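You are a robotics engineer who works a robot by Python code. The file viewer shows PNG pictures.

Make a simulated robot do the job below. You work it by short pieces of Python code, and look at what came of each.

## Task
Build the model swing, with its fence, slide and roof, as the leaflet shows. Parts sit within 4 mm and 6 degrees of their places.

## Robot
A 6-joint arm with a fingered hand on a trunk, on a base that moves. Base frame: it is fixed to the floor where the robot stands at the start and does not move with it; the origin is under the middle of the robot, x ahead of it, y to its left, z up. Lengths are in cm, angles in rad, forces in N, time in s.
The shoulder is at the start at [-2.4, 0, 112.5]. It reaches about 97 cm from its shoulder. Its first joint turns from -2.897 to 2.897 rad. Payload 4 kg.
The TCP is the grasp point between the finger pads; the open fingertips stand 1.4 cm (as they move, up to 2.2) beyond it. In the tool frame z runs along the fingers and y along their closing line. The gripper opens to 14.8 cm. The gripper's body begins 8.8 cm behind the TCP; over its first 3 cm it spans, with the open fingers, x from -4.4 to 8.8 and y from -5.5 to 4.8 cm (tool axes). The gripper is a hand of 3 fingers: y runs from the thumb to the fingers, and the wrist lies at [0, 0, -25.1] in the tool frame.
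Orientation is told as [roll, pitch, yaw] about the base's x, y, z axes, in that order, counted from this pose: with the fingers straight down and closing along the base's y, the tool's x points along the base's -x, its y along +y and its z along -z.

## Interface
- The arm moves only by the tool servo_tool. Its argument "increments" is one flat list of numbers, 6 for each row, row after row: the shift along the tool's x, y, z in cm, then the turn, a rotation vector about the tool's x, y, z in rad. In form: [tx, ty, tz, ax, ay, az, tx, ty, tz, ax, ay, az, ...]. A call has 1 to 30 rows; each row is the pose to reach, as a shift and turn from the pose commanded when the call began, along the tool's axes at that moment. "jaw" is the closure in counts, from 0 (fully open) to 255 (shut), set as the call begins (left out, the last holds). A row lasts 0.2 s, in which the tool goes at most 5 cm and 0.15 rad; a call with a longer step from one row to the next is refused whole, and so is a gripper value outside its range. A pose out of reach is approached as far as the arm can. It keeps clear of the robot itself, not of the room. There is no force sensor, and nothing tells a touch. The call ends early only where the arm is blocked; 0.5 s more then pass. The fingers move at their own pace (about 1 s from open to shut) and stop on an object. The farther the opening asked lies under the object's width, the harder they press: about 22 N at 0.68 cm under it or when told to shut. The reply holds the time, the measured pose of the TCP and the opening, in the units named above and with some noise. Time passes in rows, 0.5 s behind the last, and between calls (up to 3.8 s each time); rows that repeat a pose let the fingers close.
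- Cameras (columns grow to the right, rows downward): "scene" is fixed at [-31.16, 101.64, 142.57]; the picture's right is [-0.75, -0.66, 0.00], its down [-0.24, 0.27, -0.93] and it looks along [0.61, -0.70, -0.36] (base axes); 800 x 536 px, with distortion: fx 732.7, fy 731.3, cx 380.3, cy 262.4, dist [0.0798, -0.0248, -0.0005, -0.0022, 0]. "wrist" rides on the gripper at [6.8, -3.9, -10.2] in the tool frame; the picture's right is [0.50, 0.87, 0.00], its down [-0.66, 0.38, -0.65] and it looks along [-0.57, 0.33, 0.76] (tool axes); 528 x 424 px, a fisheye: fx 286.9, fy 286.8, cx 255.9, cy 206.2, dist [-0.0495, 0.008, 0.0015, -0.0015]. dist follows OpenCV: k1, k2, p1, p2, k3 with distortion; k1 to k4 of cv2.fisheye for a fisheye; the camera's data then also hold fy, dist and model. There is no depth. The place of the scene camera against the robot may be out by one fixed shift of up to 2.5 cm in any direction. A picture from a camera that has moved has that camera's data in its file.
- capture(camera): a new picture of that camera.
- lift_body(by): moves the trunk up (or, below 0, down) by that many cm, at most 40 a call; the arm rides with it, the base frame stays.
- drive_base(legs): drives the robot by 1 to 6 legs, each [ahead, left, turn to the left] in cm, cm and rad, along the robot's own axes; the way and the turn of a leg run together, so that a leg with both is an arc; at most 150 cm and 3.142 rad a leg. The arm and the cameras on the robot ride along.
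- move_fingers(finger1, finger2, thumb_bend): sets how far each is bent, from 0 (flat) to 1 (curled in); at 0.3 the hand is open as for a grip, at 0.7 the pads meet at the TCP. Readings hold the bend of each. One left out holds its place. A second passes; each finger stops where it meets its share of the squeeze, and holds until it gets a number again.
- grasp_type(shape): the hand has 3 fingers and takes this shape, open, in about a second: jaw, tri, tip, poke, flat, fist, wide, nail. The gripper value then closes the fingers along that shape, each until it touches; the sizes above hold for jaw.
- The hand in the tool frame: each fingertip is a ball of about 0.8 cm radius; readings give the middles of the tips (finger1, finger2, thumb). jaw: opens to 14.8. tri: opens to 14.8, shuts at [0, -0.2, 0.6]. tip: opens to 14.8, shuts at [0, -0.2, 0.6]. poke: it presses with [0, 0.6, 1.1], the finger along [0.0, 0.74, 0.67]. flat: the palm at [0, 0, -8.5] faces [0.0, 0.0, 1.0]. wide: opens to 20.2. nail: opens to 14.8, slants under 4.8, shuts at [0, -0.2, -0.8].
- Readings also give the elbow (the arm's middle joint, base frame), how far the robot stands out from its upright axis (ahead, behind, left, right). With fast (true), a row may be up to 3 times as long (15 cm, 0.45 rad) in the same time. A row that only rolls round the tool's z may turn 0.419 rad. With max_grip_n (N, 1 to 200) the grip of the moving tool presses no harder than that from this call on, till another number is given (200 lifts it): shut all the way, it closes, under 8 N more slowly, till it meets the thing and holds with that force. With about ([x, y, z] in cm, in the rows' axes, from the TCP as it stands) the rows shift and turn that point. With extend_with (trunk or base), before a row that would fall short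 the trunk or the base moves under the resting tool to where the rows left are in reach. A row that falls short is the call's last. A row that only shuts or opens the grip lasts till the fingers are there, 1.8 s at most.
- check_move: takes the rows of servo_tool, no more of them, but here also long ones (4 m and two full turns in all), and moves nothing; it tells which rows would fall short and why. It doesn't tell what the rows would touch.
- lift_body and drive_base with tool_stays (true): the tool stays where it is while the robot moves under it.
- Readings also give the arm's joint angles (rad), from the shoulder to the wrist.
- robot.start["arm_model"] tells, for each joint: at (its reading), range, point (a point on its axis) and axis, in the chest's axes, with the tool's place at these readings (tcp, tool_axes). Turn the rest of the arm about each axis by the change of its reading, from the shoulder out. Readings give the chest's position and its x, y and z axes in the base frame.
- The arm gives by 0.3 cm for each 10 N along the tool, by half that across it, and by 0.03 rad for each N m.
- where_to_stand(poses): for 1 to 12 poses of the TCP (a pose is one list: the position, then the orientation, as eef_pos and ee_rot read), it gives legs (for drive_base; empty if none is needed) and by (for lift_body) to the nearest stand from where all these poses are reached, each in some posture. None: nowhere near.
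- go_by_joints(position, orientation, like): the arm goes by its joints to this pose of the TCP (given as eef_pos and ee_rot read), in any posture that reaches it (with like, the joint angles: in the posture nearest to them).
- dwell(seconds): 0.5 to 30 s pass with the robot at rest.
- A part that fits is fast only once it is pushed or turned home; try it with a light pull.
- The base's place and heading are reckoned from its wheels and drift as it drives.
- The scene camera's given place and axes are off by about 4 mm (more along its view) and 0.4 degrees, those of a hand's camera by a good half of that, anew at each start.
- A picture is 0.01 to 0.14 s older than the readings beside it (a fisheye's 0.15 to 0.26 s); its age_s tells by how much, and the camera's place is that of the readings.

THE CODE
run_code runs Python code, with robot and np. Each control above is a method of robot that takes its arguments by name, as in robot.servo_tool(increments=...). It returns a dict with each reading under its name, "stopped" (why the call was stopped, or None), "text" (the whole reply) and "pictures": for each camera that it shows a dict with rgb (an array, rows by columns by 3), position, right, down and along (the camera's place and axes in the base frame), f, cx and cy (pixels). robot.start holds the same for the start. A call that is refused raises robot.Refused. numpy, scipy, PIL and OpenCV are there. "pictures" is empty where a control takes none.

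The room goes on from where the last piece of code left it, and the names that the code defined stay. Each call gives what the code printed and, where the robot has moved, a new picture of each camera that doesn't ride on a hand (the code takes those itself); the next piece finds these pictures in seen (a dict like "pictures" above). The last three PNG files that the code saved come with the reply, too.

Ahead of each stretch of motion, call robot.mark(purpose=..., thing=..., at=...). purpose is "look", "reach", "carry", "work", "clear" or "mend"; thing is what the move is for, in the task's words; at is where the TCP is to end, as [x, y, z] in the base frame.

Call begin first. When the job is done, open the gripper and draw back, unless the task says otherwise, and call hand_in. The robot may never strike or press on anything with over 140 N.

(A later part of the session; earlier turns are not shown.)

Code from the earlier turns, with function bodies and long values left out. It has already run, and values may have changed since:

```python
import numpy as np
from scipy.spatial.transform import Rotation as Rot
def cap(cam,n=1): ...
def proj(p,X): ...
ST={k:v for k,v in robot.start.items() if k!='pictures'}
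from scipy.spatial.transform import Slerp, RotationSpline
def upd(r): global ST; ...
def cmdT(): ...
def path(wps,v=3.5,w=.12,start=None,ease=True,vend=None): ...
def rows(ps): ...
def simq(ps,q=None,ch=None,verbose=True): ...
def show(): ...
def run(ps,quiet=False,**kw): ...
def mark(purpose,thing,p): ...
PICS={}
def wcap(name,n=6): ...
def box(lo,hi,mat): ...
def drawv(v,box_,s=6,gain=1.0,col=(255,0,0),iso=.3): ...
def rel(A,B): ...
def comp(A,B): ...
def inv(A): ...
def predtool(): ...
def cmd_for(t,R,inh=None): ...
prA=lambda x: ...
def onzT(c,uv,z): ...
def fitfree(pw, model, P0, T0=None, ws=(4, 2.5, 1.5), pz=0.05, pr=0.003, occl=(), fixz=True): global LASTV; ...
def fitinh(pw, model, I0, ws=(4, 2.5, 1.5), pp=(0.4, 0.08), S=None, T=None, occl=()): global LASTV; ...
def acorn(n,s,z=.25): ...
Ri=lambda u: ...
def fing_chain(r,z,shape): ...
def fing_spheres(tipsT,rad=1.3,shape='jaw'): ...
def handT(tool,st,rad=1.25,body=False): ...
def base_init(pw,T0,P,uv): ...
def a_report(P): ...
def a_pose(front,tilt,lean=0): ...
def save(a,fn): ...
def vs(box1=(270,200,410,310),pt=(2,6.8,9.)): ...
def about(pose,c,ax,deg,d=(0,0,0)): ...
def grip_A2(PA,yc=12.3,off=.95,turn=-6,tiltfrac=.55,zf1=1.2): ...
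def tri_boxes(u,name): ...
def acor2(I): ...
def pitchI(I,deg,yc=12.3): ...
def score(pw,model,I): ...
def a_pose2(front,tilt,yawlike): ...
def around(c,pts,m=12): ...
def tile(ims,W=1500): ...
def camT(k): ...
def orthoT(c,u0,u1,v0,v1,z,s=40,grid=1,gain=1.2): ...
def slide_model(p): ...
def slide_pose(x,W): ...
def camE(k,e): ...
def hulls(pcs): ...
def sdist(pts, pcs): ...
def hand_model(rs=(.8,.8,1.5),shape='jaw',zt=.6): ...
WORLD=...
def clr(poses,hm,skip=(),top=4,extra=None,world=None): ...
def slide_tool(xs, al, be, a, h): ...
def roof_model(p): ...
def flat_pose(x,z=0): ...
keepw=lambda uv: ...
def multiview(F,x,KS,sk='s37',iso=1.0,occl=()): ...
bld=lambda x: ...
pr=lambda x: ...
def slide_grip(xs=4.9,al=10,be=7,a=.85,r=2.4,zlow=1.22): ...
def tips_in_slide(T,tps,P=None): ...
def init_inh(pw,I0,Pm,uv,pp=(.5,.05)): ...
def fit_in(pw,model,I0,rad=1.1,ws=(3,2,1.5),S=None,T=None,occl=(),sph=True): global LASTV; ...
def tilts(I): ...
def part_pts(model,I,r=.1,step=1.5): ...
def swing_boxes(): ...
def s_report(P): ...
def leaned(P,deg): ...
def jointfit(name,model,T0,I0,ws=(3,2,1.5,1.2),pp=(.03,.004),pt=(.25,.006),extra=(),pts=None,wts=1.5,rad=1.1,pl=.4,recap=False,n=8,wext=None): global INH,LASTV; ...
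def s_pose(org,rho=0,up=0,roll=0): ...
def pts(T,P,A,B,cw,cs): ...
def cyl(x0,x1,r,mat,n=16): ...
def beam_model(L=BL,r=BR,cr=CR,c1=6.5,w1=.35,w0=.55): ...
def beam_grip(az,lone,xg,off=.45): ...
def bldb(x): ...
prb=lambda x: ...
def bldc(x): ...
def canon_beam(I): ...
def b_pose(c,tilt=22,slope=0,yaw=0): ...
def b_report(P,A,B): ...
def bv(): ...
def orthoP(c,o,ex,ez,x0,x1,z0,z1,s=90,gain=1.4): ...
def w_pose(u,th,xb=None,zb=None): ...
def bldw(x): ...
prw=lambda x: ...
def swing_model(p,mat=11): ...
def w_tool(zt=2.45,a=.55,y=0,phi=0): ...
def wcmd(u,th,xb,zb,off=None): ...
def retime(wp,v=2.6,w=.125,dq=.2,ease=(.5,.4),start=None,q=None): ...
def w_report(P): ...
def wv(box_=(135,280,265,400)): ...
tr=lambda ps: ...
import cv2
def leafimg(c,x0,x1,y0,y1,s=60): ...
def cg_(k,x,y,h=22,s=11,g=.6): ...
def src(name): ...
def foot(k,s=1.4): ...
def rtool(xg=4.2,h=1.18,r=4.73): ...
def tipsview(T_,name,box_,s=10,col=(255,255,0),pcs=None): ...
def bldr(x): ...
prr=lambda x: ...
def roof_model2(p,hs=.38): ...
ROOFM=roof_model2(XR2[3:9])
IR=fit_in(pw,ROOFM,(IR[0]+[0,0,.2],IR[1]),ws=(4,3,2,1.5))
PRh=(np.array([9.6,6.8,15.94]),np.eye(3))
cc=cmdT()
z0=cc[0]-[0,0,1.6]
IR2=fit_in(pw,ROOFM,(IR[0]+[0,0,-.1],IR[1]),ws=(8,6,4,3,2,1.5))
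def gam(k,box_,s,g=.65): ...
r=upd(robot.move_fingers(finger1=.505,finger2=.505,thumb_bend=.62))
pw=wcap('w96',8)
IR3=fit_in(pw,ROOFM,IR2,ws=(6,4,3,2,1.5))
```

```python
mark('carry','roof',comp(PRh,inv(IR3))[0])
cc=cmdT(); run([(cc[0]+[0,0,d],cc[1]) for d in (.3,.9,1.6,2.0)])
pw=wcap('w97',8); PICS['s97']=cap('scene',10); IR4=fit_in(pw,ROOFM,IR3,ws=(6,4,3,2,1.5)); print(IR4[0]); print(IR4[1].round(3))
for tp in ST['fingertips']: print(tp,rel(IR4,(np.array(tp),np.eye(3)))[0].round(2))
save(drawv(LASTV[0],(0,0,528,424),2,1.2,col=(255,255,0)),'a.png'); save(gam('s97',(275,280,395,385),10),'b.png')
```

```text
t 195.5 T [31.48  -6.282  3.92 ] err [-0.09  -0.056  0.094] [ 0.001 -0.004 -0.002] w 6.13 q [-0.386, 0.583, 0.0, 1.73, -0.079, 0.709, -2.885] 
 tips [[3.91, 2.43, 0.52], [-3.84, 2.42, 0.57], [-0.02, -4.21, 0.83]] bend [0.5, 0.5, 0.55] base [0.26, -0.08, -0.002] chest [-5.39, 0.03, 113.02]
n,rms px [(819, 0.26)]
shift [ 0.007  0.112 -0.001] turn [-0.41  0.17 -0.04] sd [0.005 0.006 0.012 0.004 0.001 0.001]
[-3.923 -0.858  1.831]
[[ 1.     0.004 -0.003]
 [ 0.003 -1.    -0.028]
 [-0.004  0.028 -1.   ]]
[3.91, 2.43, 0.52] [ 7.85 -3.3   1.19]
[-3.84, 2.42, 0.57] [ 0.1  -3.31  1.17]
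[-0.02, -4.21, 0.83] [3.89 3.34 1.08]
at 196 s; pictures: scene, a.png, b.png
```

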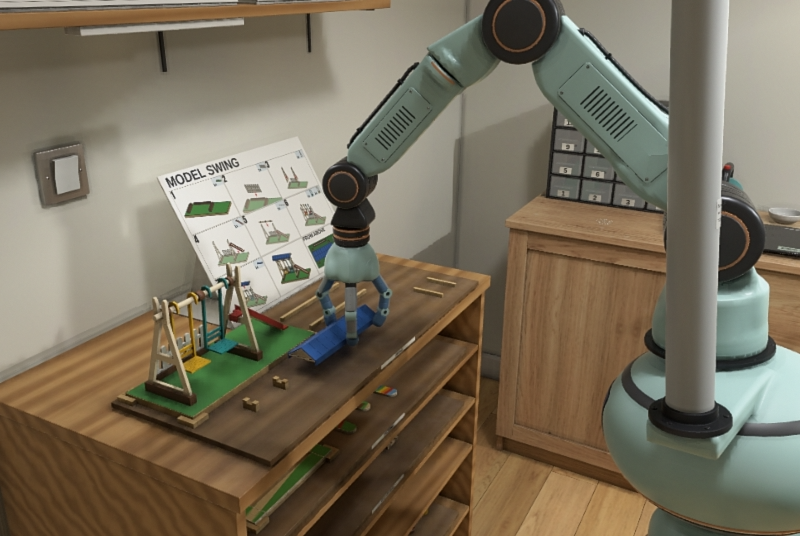

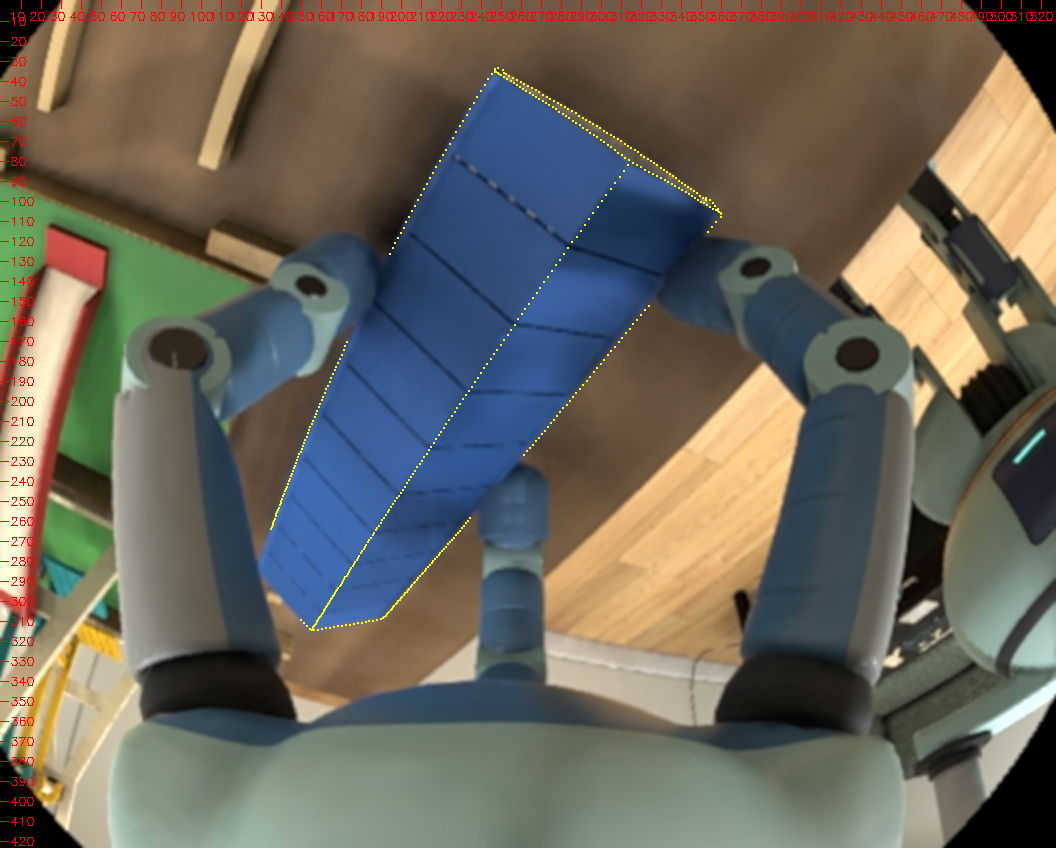

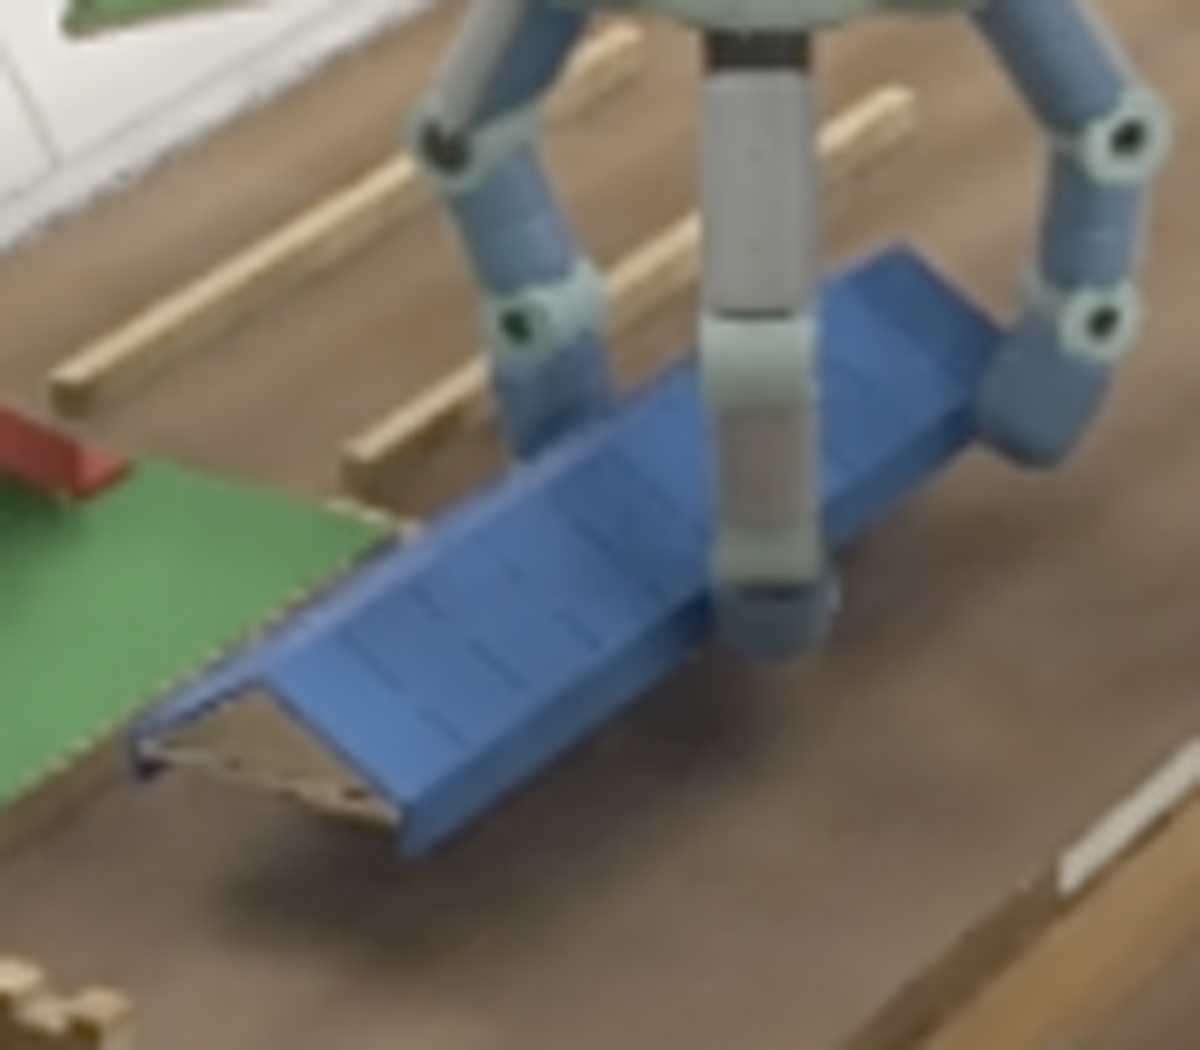

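```python
INH=IR4; SOCK=[box([s*7.5-.7,-1.7,0],[s*7.5+.7,1.7,.83],8) for s in (1,-1)]; PPr=part_pts(ROOFM+SOCK,INH,.02,1.0)
OFFR=np.array([.2,.1,-.2])
def rcmd(p,R=np.eye(3)):
    T_=comp((np.array(p,float),R),inv(INH)); return T_[0]-OFFR,T_[1]
cc=cmdT(); he=rcmd([9.6,6.8,18.1]); SL=Slerp([0,1],Rot.from_matrix([cc[1],he[1]]))
wp=[(cc[0]+[-1.2,0,3.5],SL(.15).as_matrix()),(np.array([23.5,-4.6,17.2]),SL(.6).as_matrix()),(np.array([17.5,.3,20.6]),SL(.9).as_matrix()),(he[0]+[.6,-.9,.35],he[1]),he]
ps=retime(wp,v=2.3,w=.1,dq=.13,ease=(.4,.3)); print(len(ps)); simq(ps)
D=path(wp,v=.5,ease=False); cl=clr([(p+OFFR,R) for p,R in D],hand_model((4.5,4.5,4.2)),skip=('roof',),extra=PPr,top=5); print(cl); assert cl[0][0]>.9
print(robot.check_move(increments=rows(ps))['text'][:100]); print(np.array([p for p,R in ps]).round(1))
```

```text
17
n 17 maxerr 0.00 maxstep [0.026 0.067 0.    0.123 0.005 0.056 0.022] end [-0.636  0.912  0.     0.606 -0.087  1.489 -2.709] min|j6| 0.71
[(1.3, 'frB', 'part', 62), (1.36, 'frA', 'part', 62), (2.19, 'mat', 'part', 0), (2.28, 'corner', 'th.2', 0), (2.93, 'yellow', 'part', 62)]
every row is in reach
fingertips at the last pose, as now bent (base frame): [[52.9, 35.4, 105.2], [
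[[31.3 -6.2  4.7]
 [30.6 -6.2  6.7]
 [29.7 -6.2  8.7]
 [28.7 -6.1 10.6]
 [27.6 -5.8 12.4]
 [26.3 -5.5 14.2]
 [25.  -5.1 15.8]
 [23.4 -4.6 17.3]
 [21.9 -3.7 18.5]
 [20.4 -2.5 19.5]
 [18.9 -1.1 20.3]
 [17.4  0.4 20.6]
 [16.1  1.9 20.6]
 [15.   3.3 20.5]
 [14.2  4.5 20.5]
 [13.5  5.5 20.2]
 [13.3  5.8 20.1]]
at 196 s; pictures: scene
```

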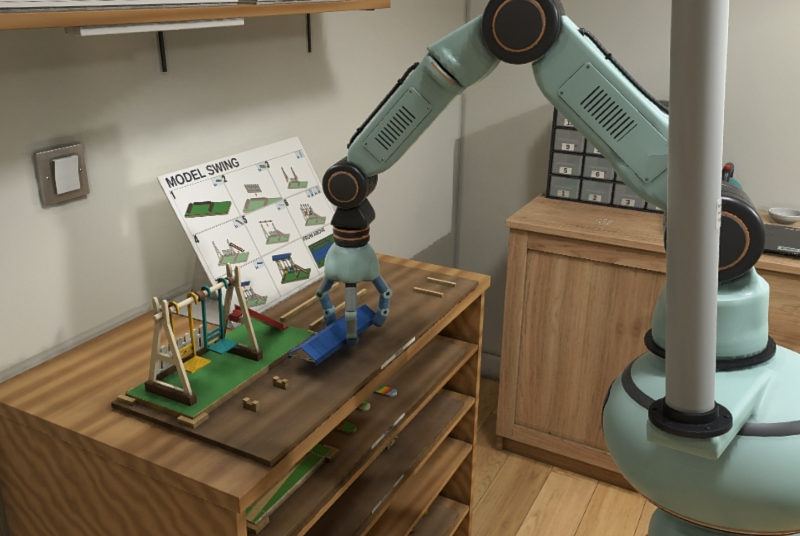

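```python
run(ps)
EX=WORLD['slide']+WORLD['beam']+WORLD['yellow']+WORLD['teal']
T0=(cmdT()[0]+OFFR,cmdT()[1])
P,A,B=jointfit('98',ROOFM,T0,INH,extra=EX,pp=(.1,.02),wts=2,recap=True,ws=(6,4,3,2,1.5,1.2),pl=.4)
def r_report(P,A,B):
    print('roof',P[0].round(2),'rot deg',np.degrees(Rot.from_matrix(P[1]).as_rotvec()).round(2))
    for n,F in (('A',A),('B',B)):
        t=F[0]+F[1]@[0,15.54,0]; print(n,'top',t.round(2),'in roof',(P[1].T@(t-P[0])).round(2))
def rv(box_=(135,225,275,335)):
    save(drawv(LASTV[0],(0,0,528,424),2,1.2,col=(255,255,0)),'a.png'); save(drawv(LASTV[1],box_,9,1.2,col=(255,255,0)),'b.png')
r_report(P,A,B); rv(); save(gam('s98',(135,225,275,335),9,.8),'c.png')
```

```text
t 199.4 T [13.355  5.753 20.14 ] err [ 0.023 -0.052  0.047] [ 0.004 -0.001 -0.   ] w 6.15 q [-0.639, 0.909, 0.0, 0.611, -0.091, 1.487, -2.707] 
 tips [[3.74, 2.44, 0.53], [-3.84, 2.42, 0.57], [-0.02, -4.21, 0.83]] bend [0.5, 0.5, 0.55] base [0.26, -0.08, -0.002] chest [-5.4, 0.02, 113.02]
n,rms px [(1175, 0.3), (381, 0.56)]
tool [-0.071  0.053  0.151 -0.003  0.003  0.002] slip [-0.011 -0.01  -0.025] [-0.03 -0.2   0.02] lean [-0.11 -0.28] scene [-0.19  0.02] off [ 0.13  0.15 -0.05]
roof [ 9.51  6.83 18.24] rot deg [-0.21 -0.02  0.16]
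A top [ 2.03  6.85 16.77] in roof [-7.48  0.05 -1.46]
B top [17.27  6.81 16.8 ] in roof [ 7.76 -0.04 -1.44]
at 199 s; pictures: scene, a.png, b.png, c.png
```

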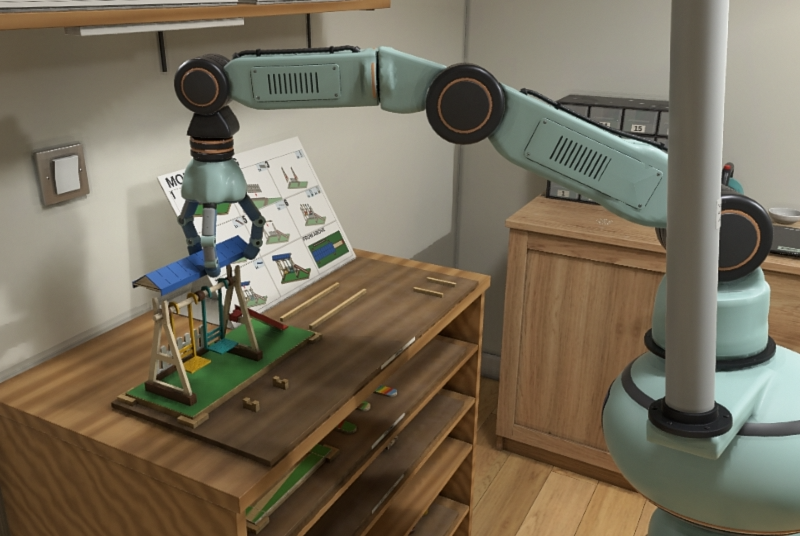

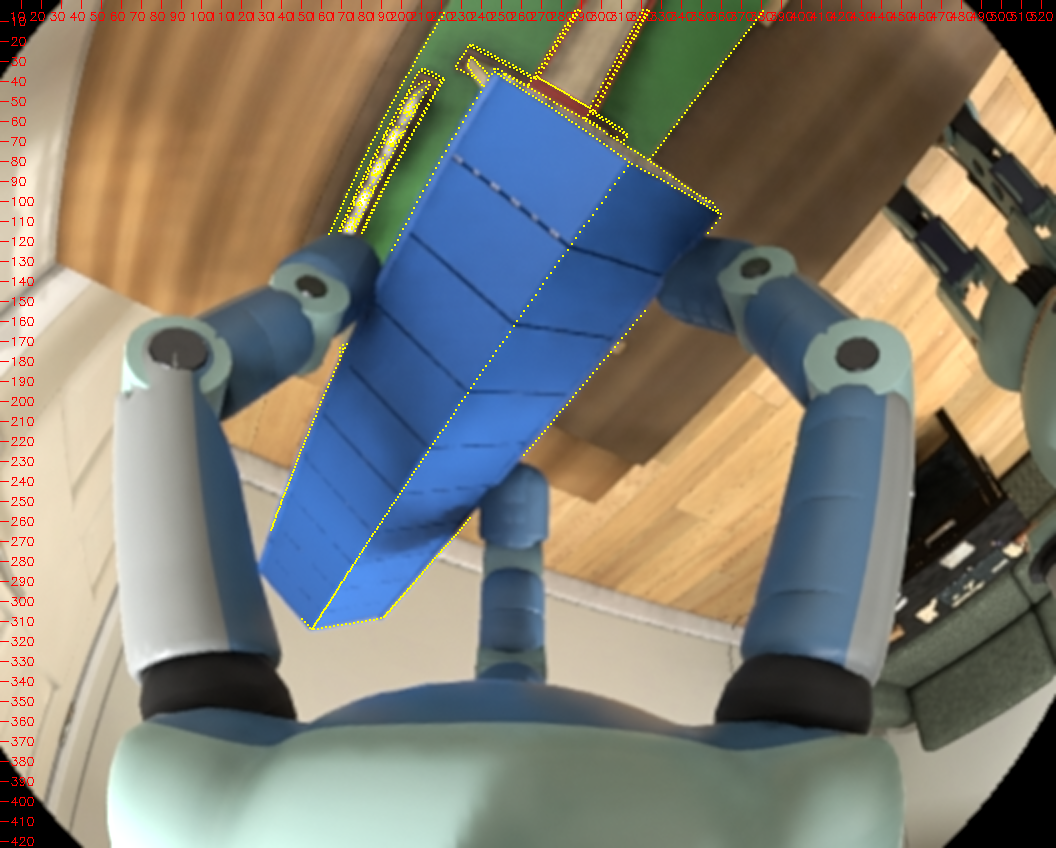

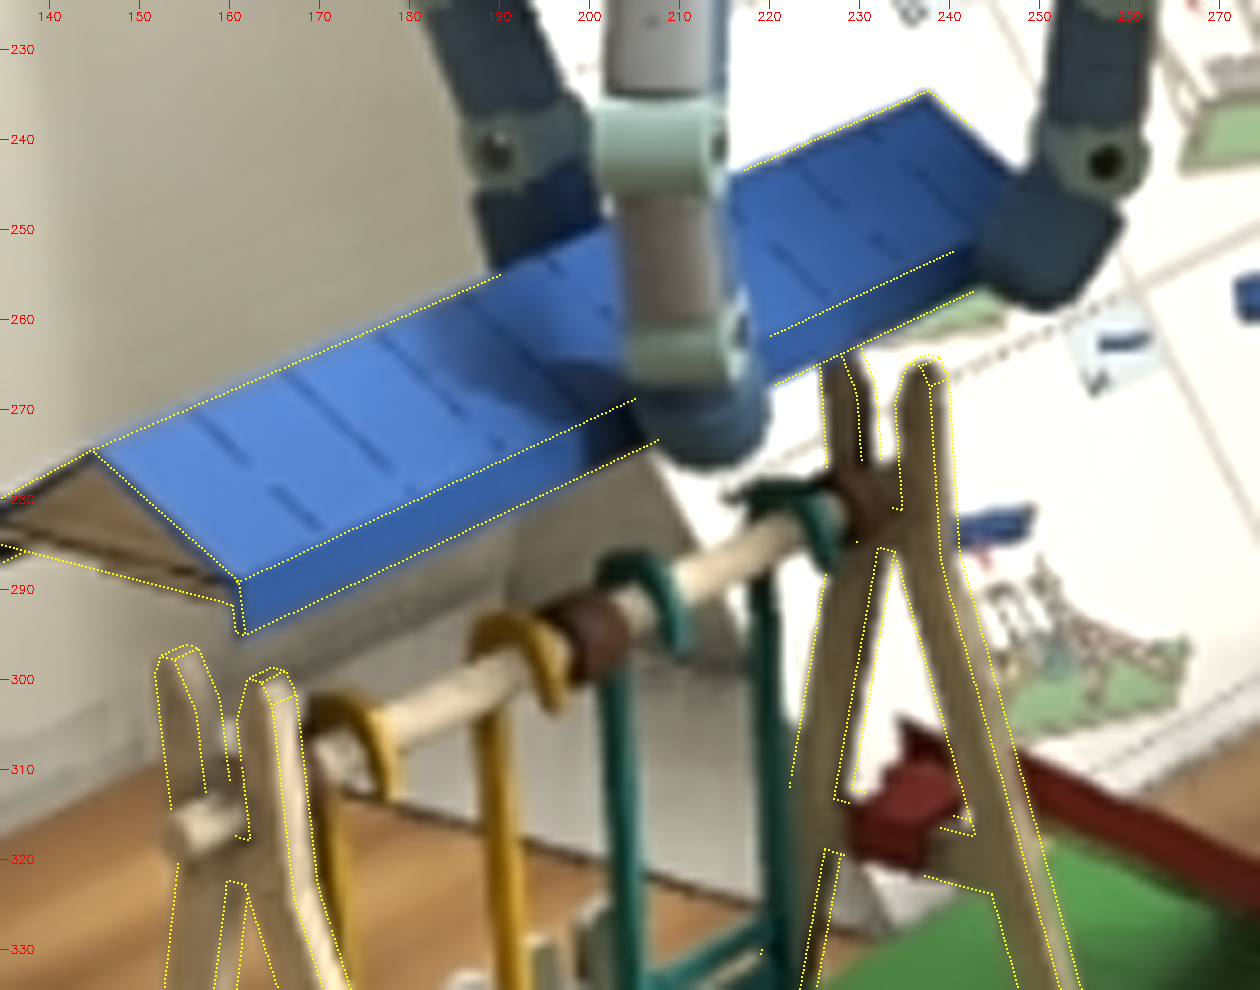

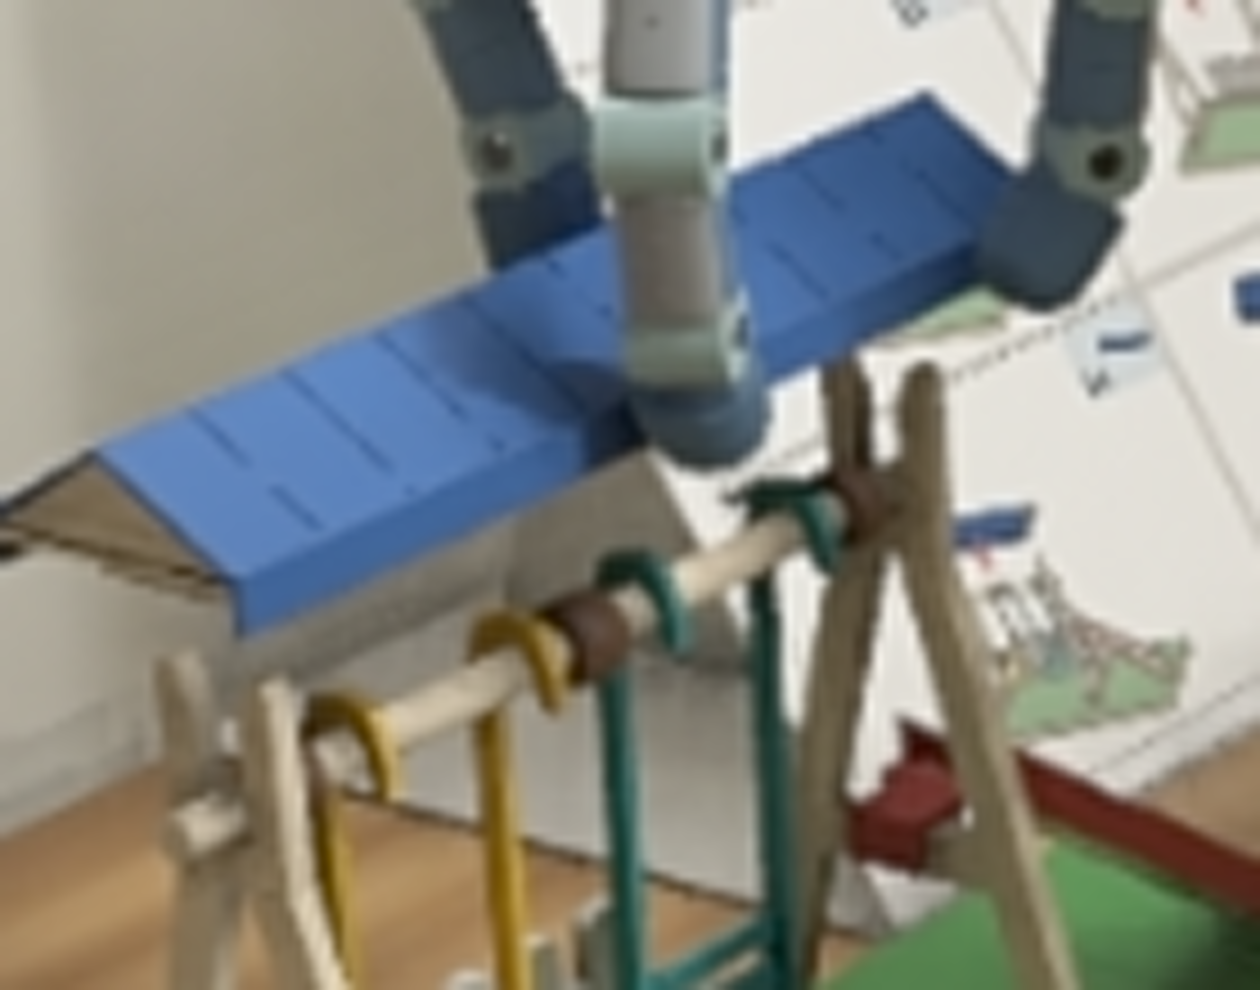

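```python
PICS['s98b']=cap('scene',30)
c=LASTV[1]['cam']; bx=(126,270,171,304); s=28
im=gam('s98b',bx,s,.8).copy(); im2=im.copy()
def ln(im,a,b,col):
    u=proj(c,np.array([a,b])@P[1].T+P[0]); u=((u-bx[:2]+.5)*s).astype(int); cv2.line(im,tuple(map(int,u[0])),tuple(map(int,u[1])),col,1)
for x,col in ((-8.5,(255,0,0)),(-8.2,(0,255,0)),(-7.9,(0,0,255))): ln(im2,[x,-1.7,0],[x,1.7,0],col)
for y in (-1.7,0,1.7): ln(im2,[-8.5,y,0],[-7.0,y,0],(255,255,0))
ln(im2,[-9.51,-2.5,.83],[-9.51,2.5,.83],(255,0,255))
save(im,'a.png'); save(im2,'b.png')
```

```text
at 199 s; pictures: a.png, b.png
```

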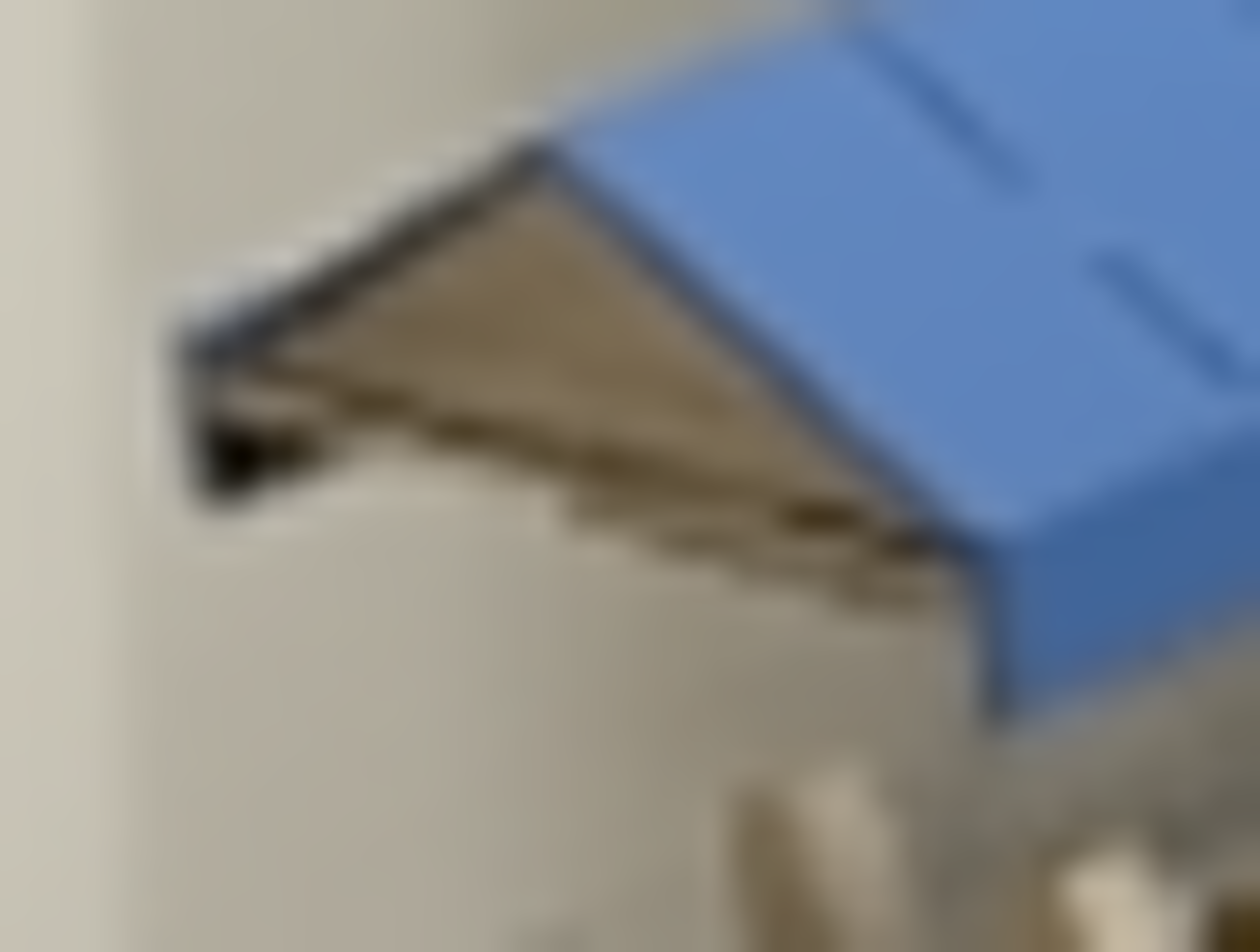

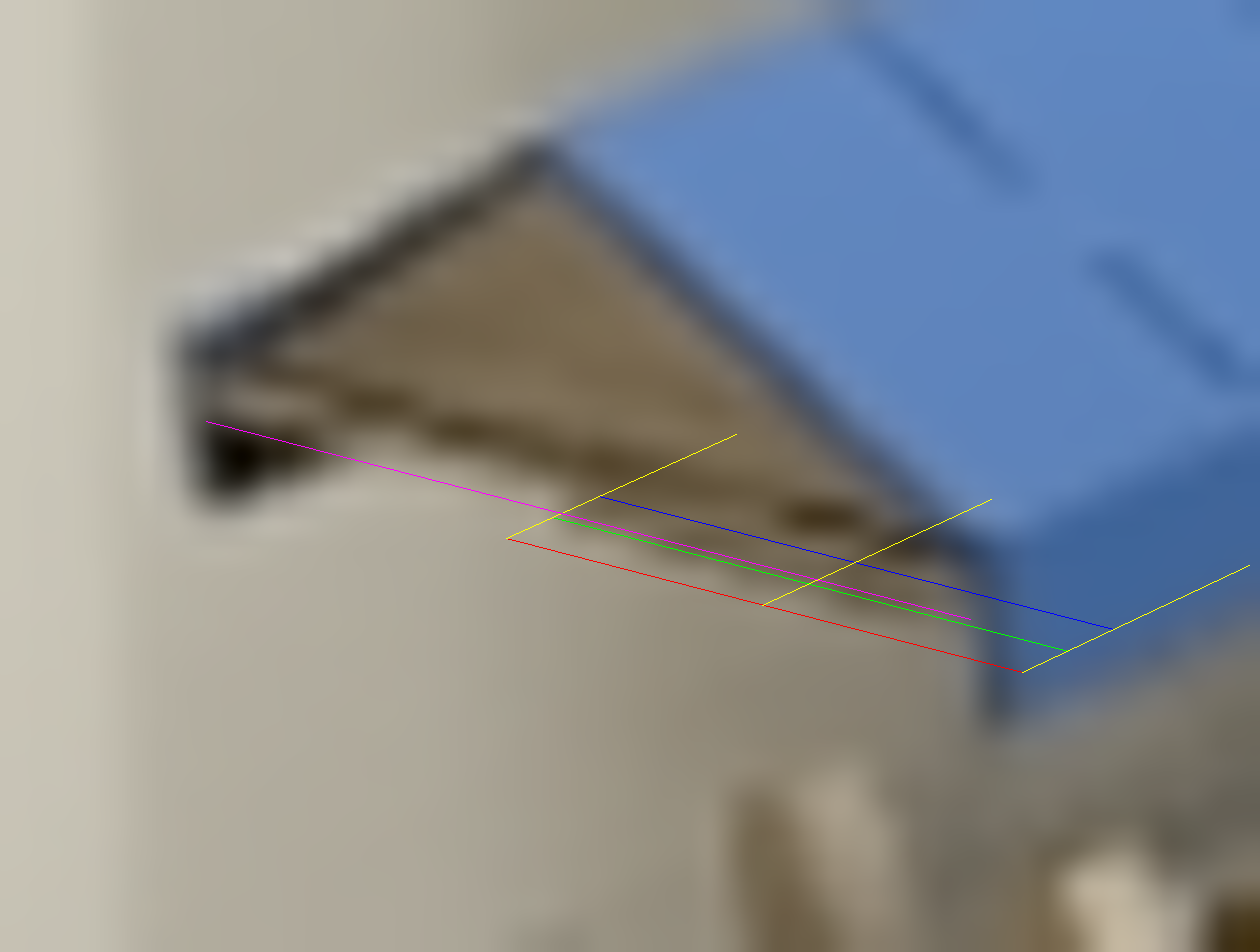

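```python
tg=lambda z,u=9.64,v=6.83:(np.array([u,v,z]),np.eye(3))
ps=[cmd_for(*tg(z)) for z in (17.8,17.35,17.08,17.0)]
run(ps)
P,A,B=jointfit('99',ROOFM,predtool(),INH,extra=EX,pp=(.1,.02),wts=2,recap=True,ws=(4,3,2,1.5,1.2),pl=.4,n=12)
r_report(P,A,B); rv((125,232,265,342)); save(gam('s99',(125,232,265,342),9,.8),'c.png')
```

```text
t 200.4 T [13.298  5.826 18.8  ] err [-0.162  0.036 -0.052] [0.001 0.    0.003] w 6.15 q [-0.635, 0.904, 0.0, 0.656, -0.091, 1.443, -2.705] 
 tips [[3.74, 2.44, 0.53], [-3.84, 2.42, 0.57], [-0.02, -4.21, 0.83]] bend [0.5, 0.5, 0.55] base [0.26, -0.08, -0.002] chest [-5.38, 0.03, 113.02]
n,rms px [(1208, 0.28), (360, 0.51)]
tool [ 0.033  0.118 -0.103  0.003 -0.003 -0.001] slip [-0.001  0.002  0.005] [-0.07  0.06 -0.03] lean [-0.15 -0.31] scene [-0.14  0.08] off [ 0.16  0.27 -0.15]
roof [ 9.68  6.96 16.89] rot deg [ 0.1  -0.12 -0.08]
A top [ 2.02  6.85 16.77] in roof [-7.66 -0.12 -0.11]
B top [17.26  6.81 16.8 ] in roof [ 7.58 -0.14 -0.11]
at 200 s; pictures: scene, a.png, b.png, c.png
```

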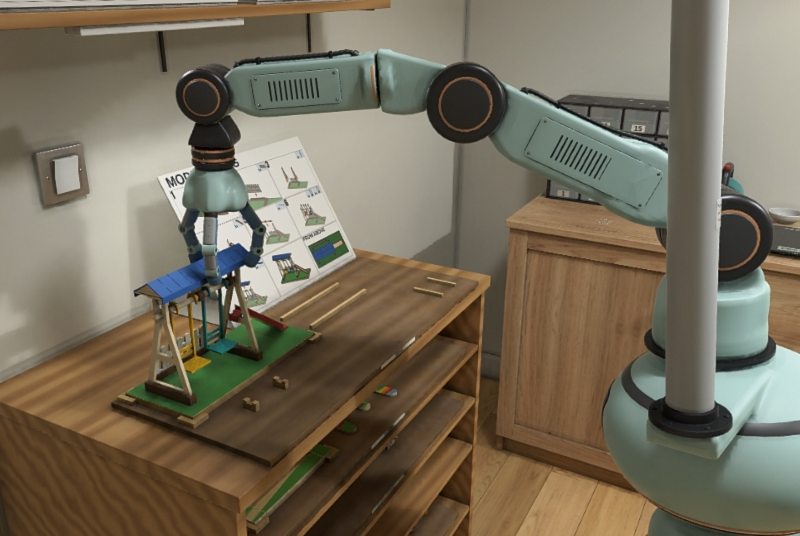

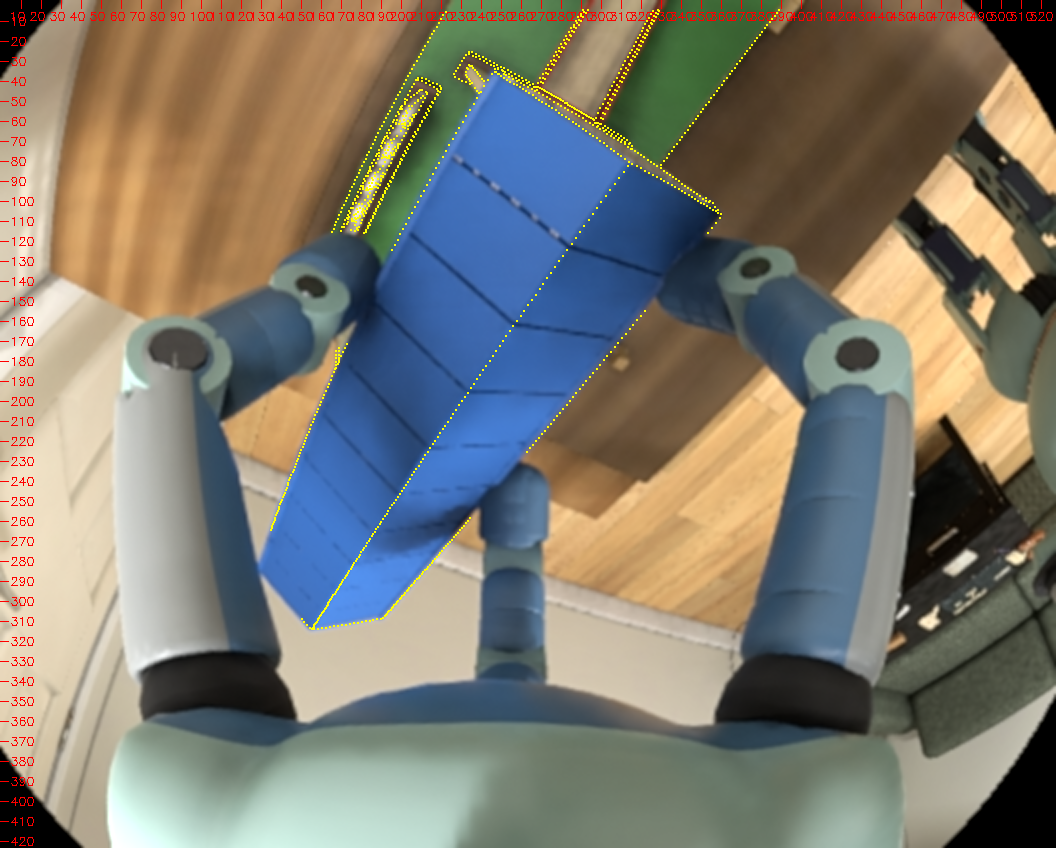

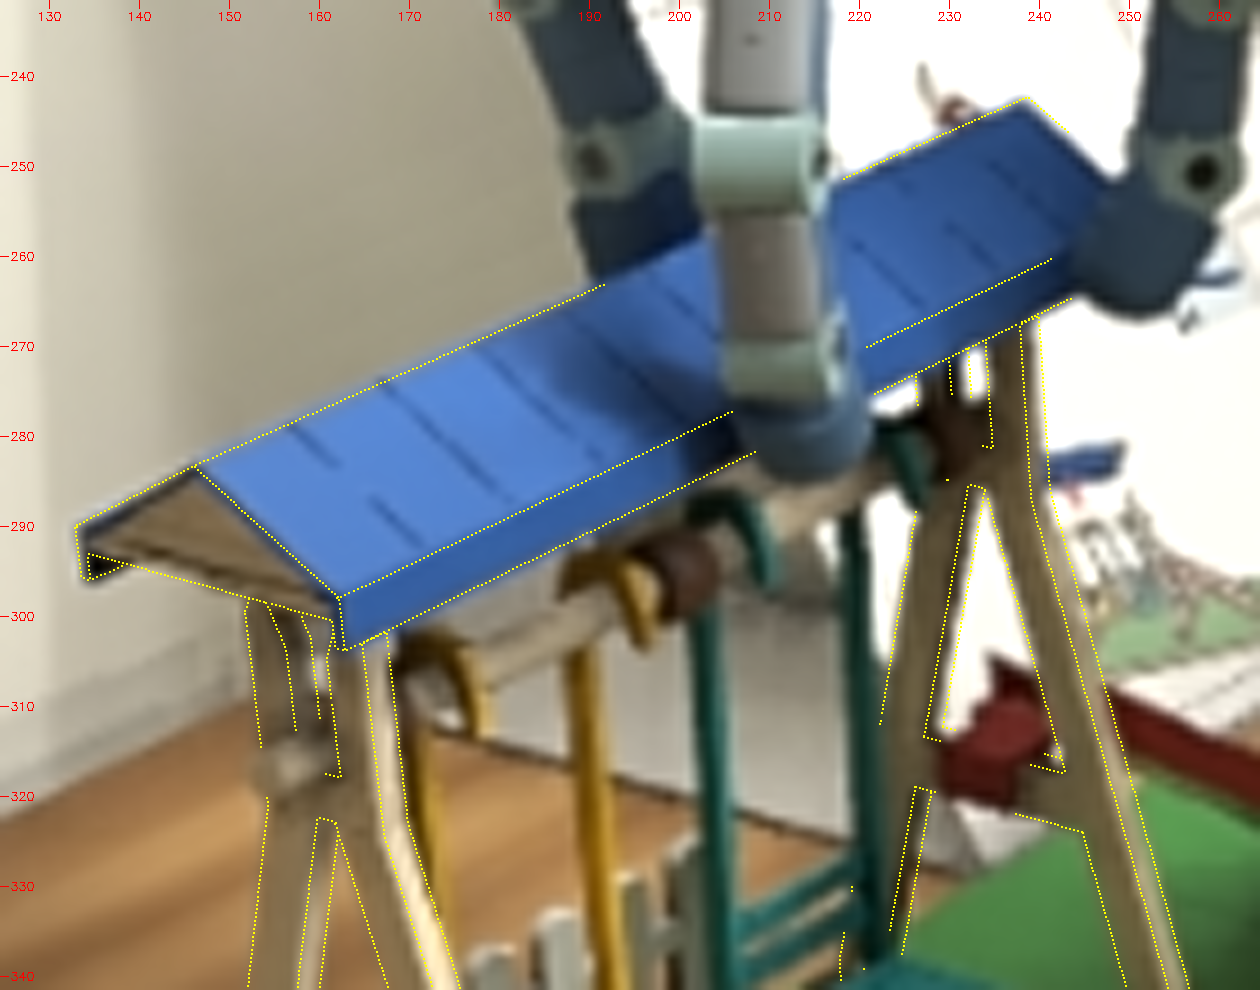

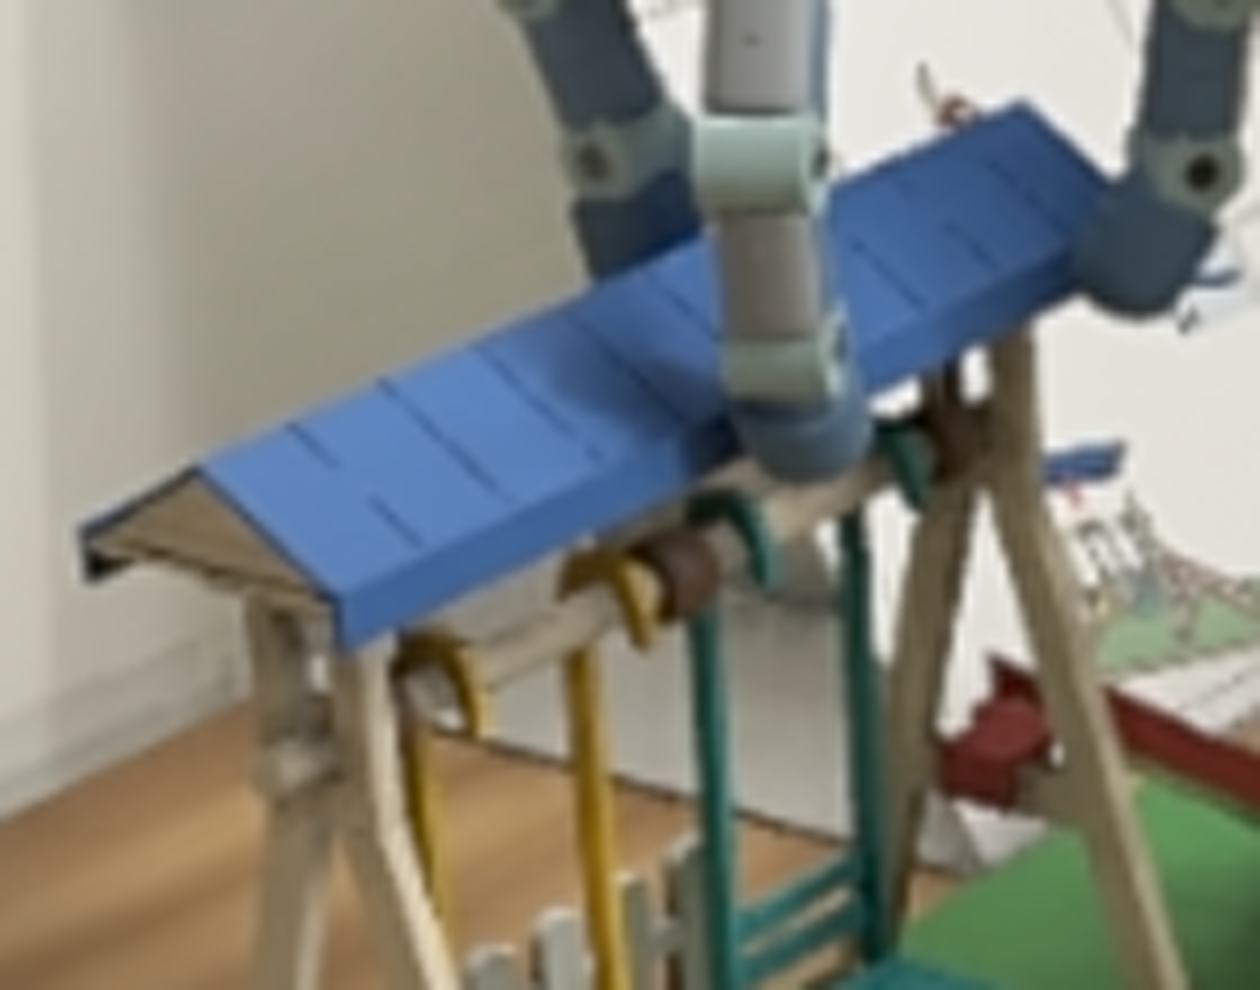

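```python
cc=cmdT(); d=np.array([-.04,-.11,0])
run([(cc[0]+d+[0,0,-h],cc[1]) for h in (0.0,.15,.32,.48,.52)])
I_prev=INH
P,A,B=jointfit('100',ROOFM,predtool(),INH,extra=EX,pp=(.15,.03),wts=2,recap=True,ws=(4,3,2,1.5,1.2),pl=.5,n=12)
r_report(P,A,B); rv((125,232,265,342)); save(gam('s100',(125,232,265,342),9,.8),'c.png')
```

```text
t 201.5 T [13.433  5.737 18.51 ] err [0.013 0.057 0.178] [0.    0.001 0.001] w 6.15 q [-0.634, 0.897, 0.0, 0.682, -0.089, 1.424, -2.705] 
 tips [[3.74, 2.44, 0.53], [-3.84, 2.42, 0.57], [-0.01, -4.07, 0.77]] bend [0.5, 0.5, 0.55] base [0.26, -0.08, -0.002] chest [-5.38, 0.03, 113.02]
n,rms px [(1184, 0.32), (352, 0.55)]
tool [ 0.152  0.018  0.153 -0.003  0.003  0.001] slip [-0.019  0.015  0.101] [-0.08  1.17 -0.24] lean [ 0.01 -0.19] scene [-0.16  0.14] off [0.31 0.29 0.  ]
roof [ 9.77  6.87 16.64] rot deg [-0.12  1.23 -0.26]
A top [ 2.06  6.85 16.77] in roof [-7.71 -0.06 -0.03]
B top [17.29  6.81 16.8 ] in roof [ 7.52 -0.03  0.33]
at 202 s; pictures: scene, a.png, b.png, c.png
```

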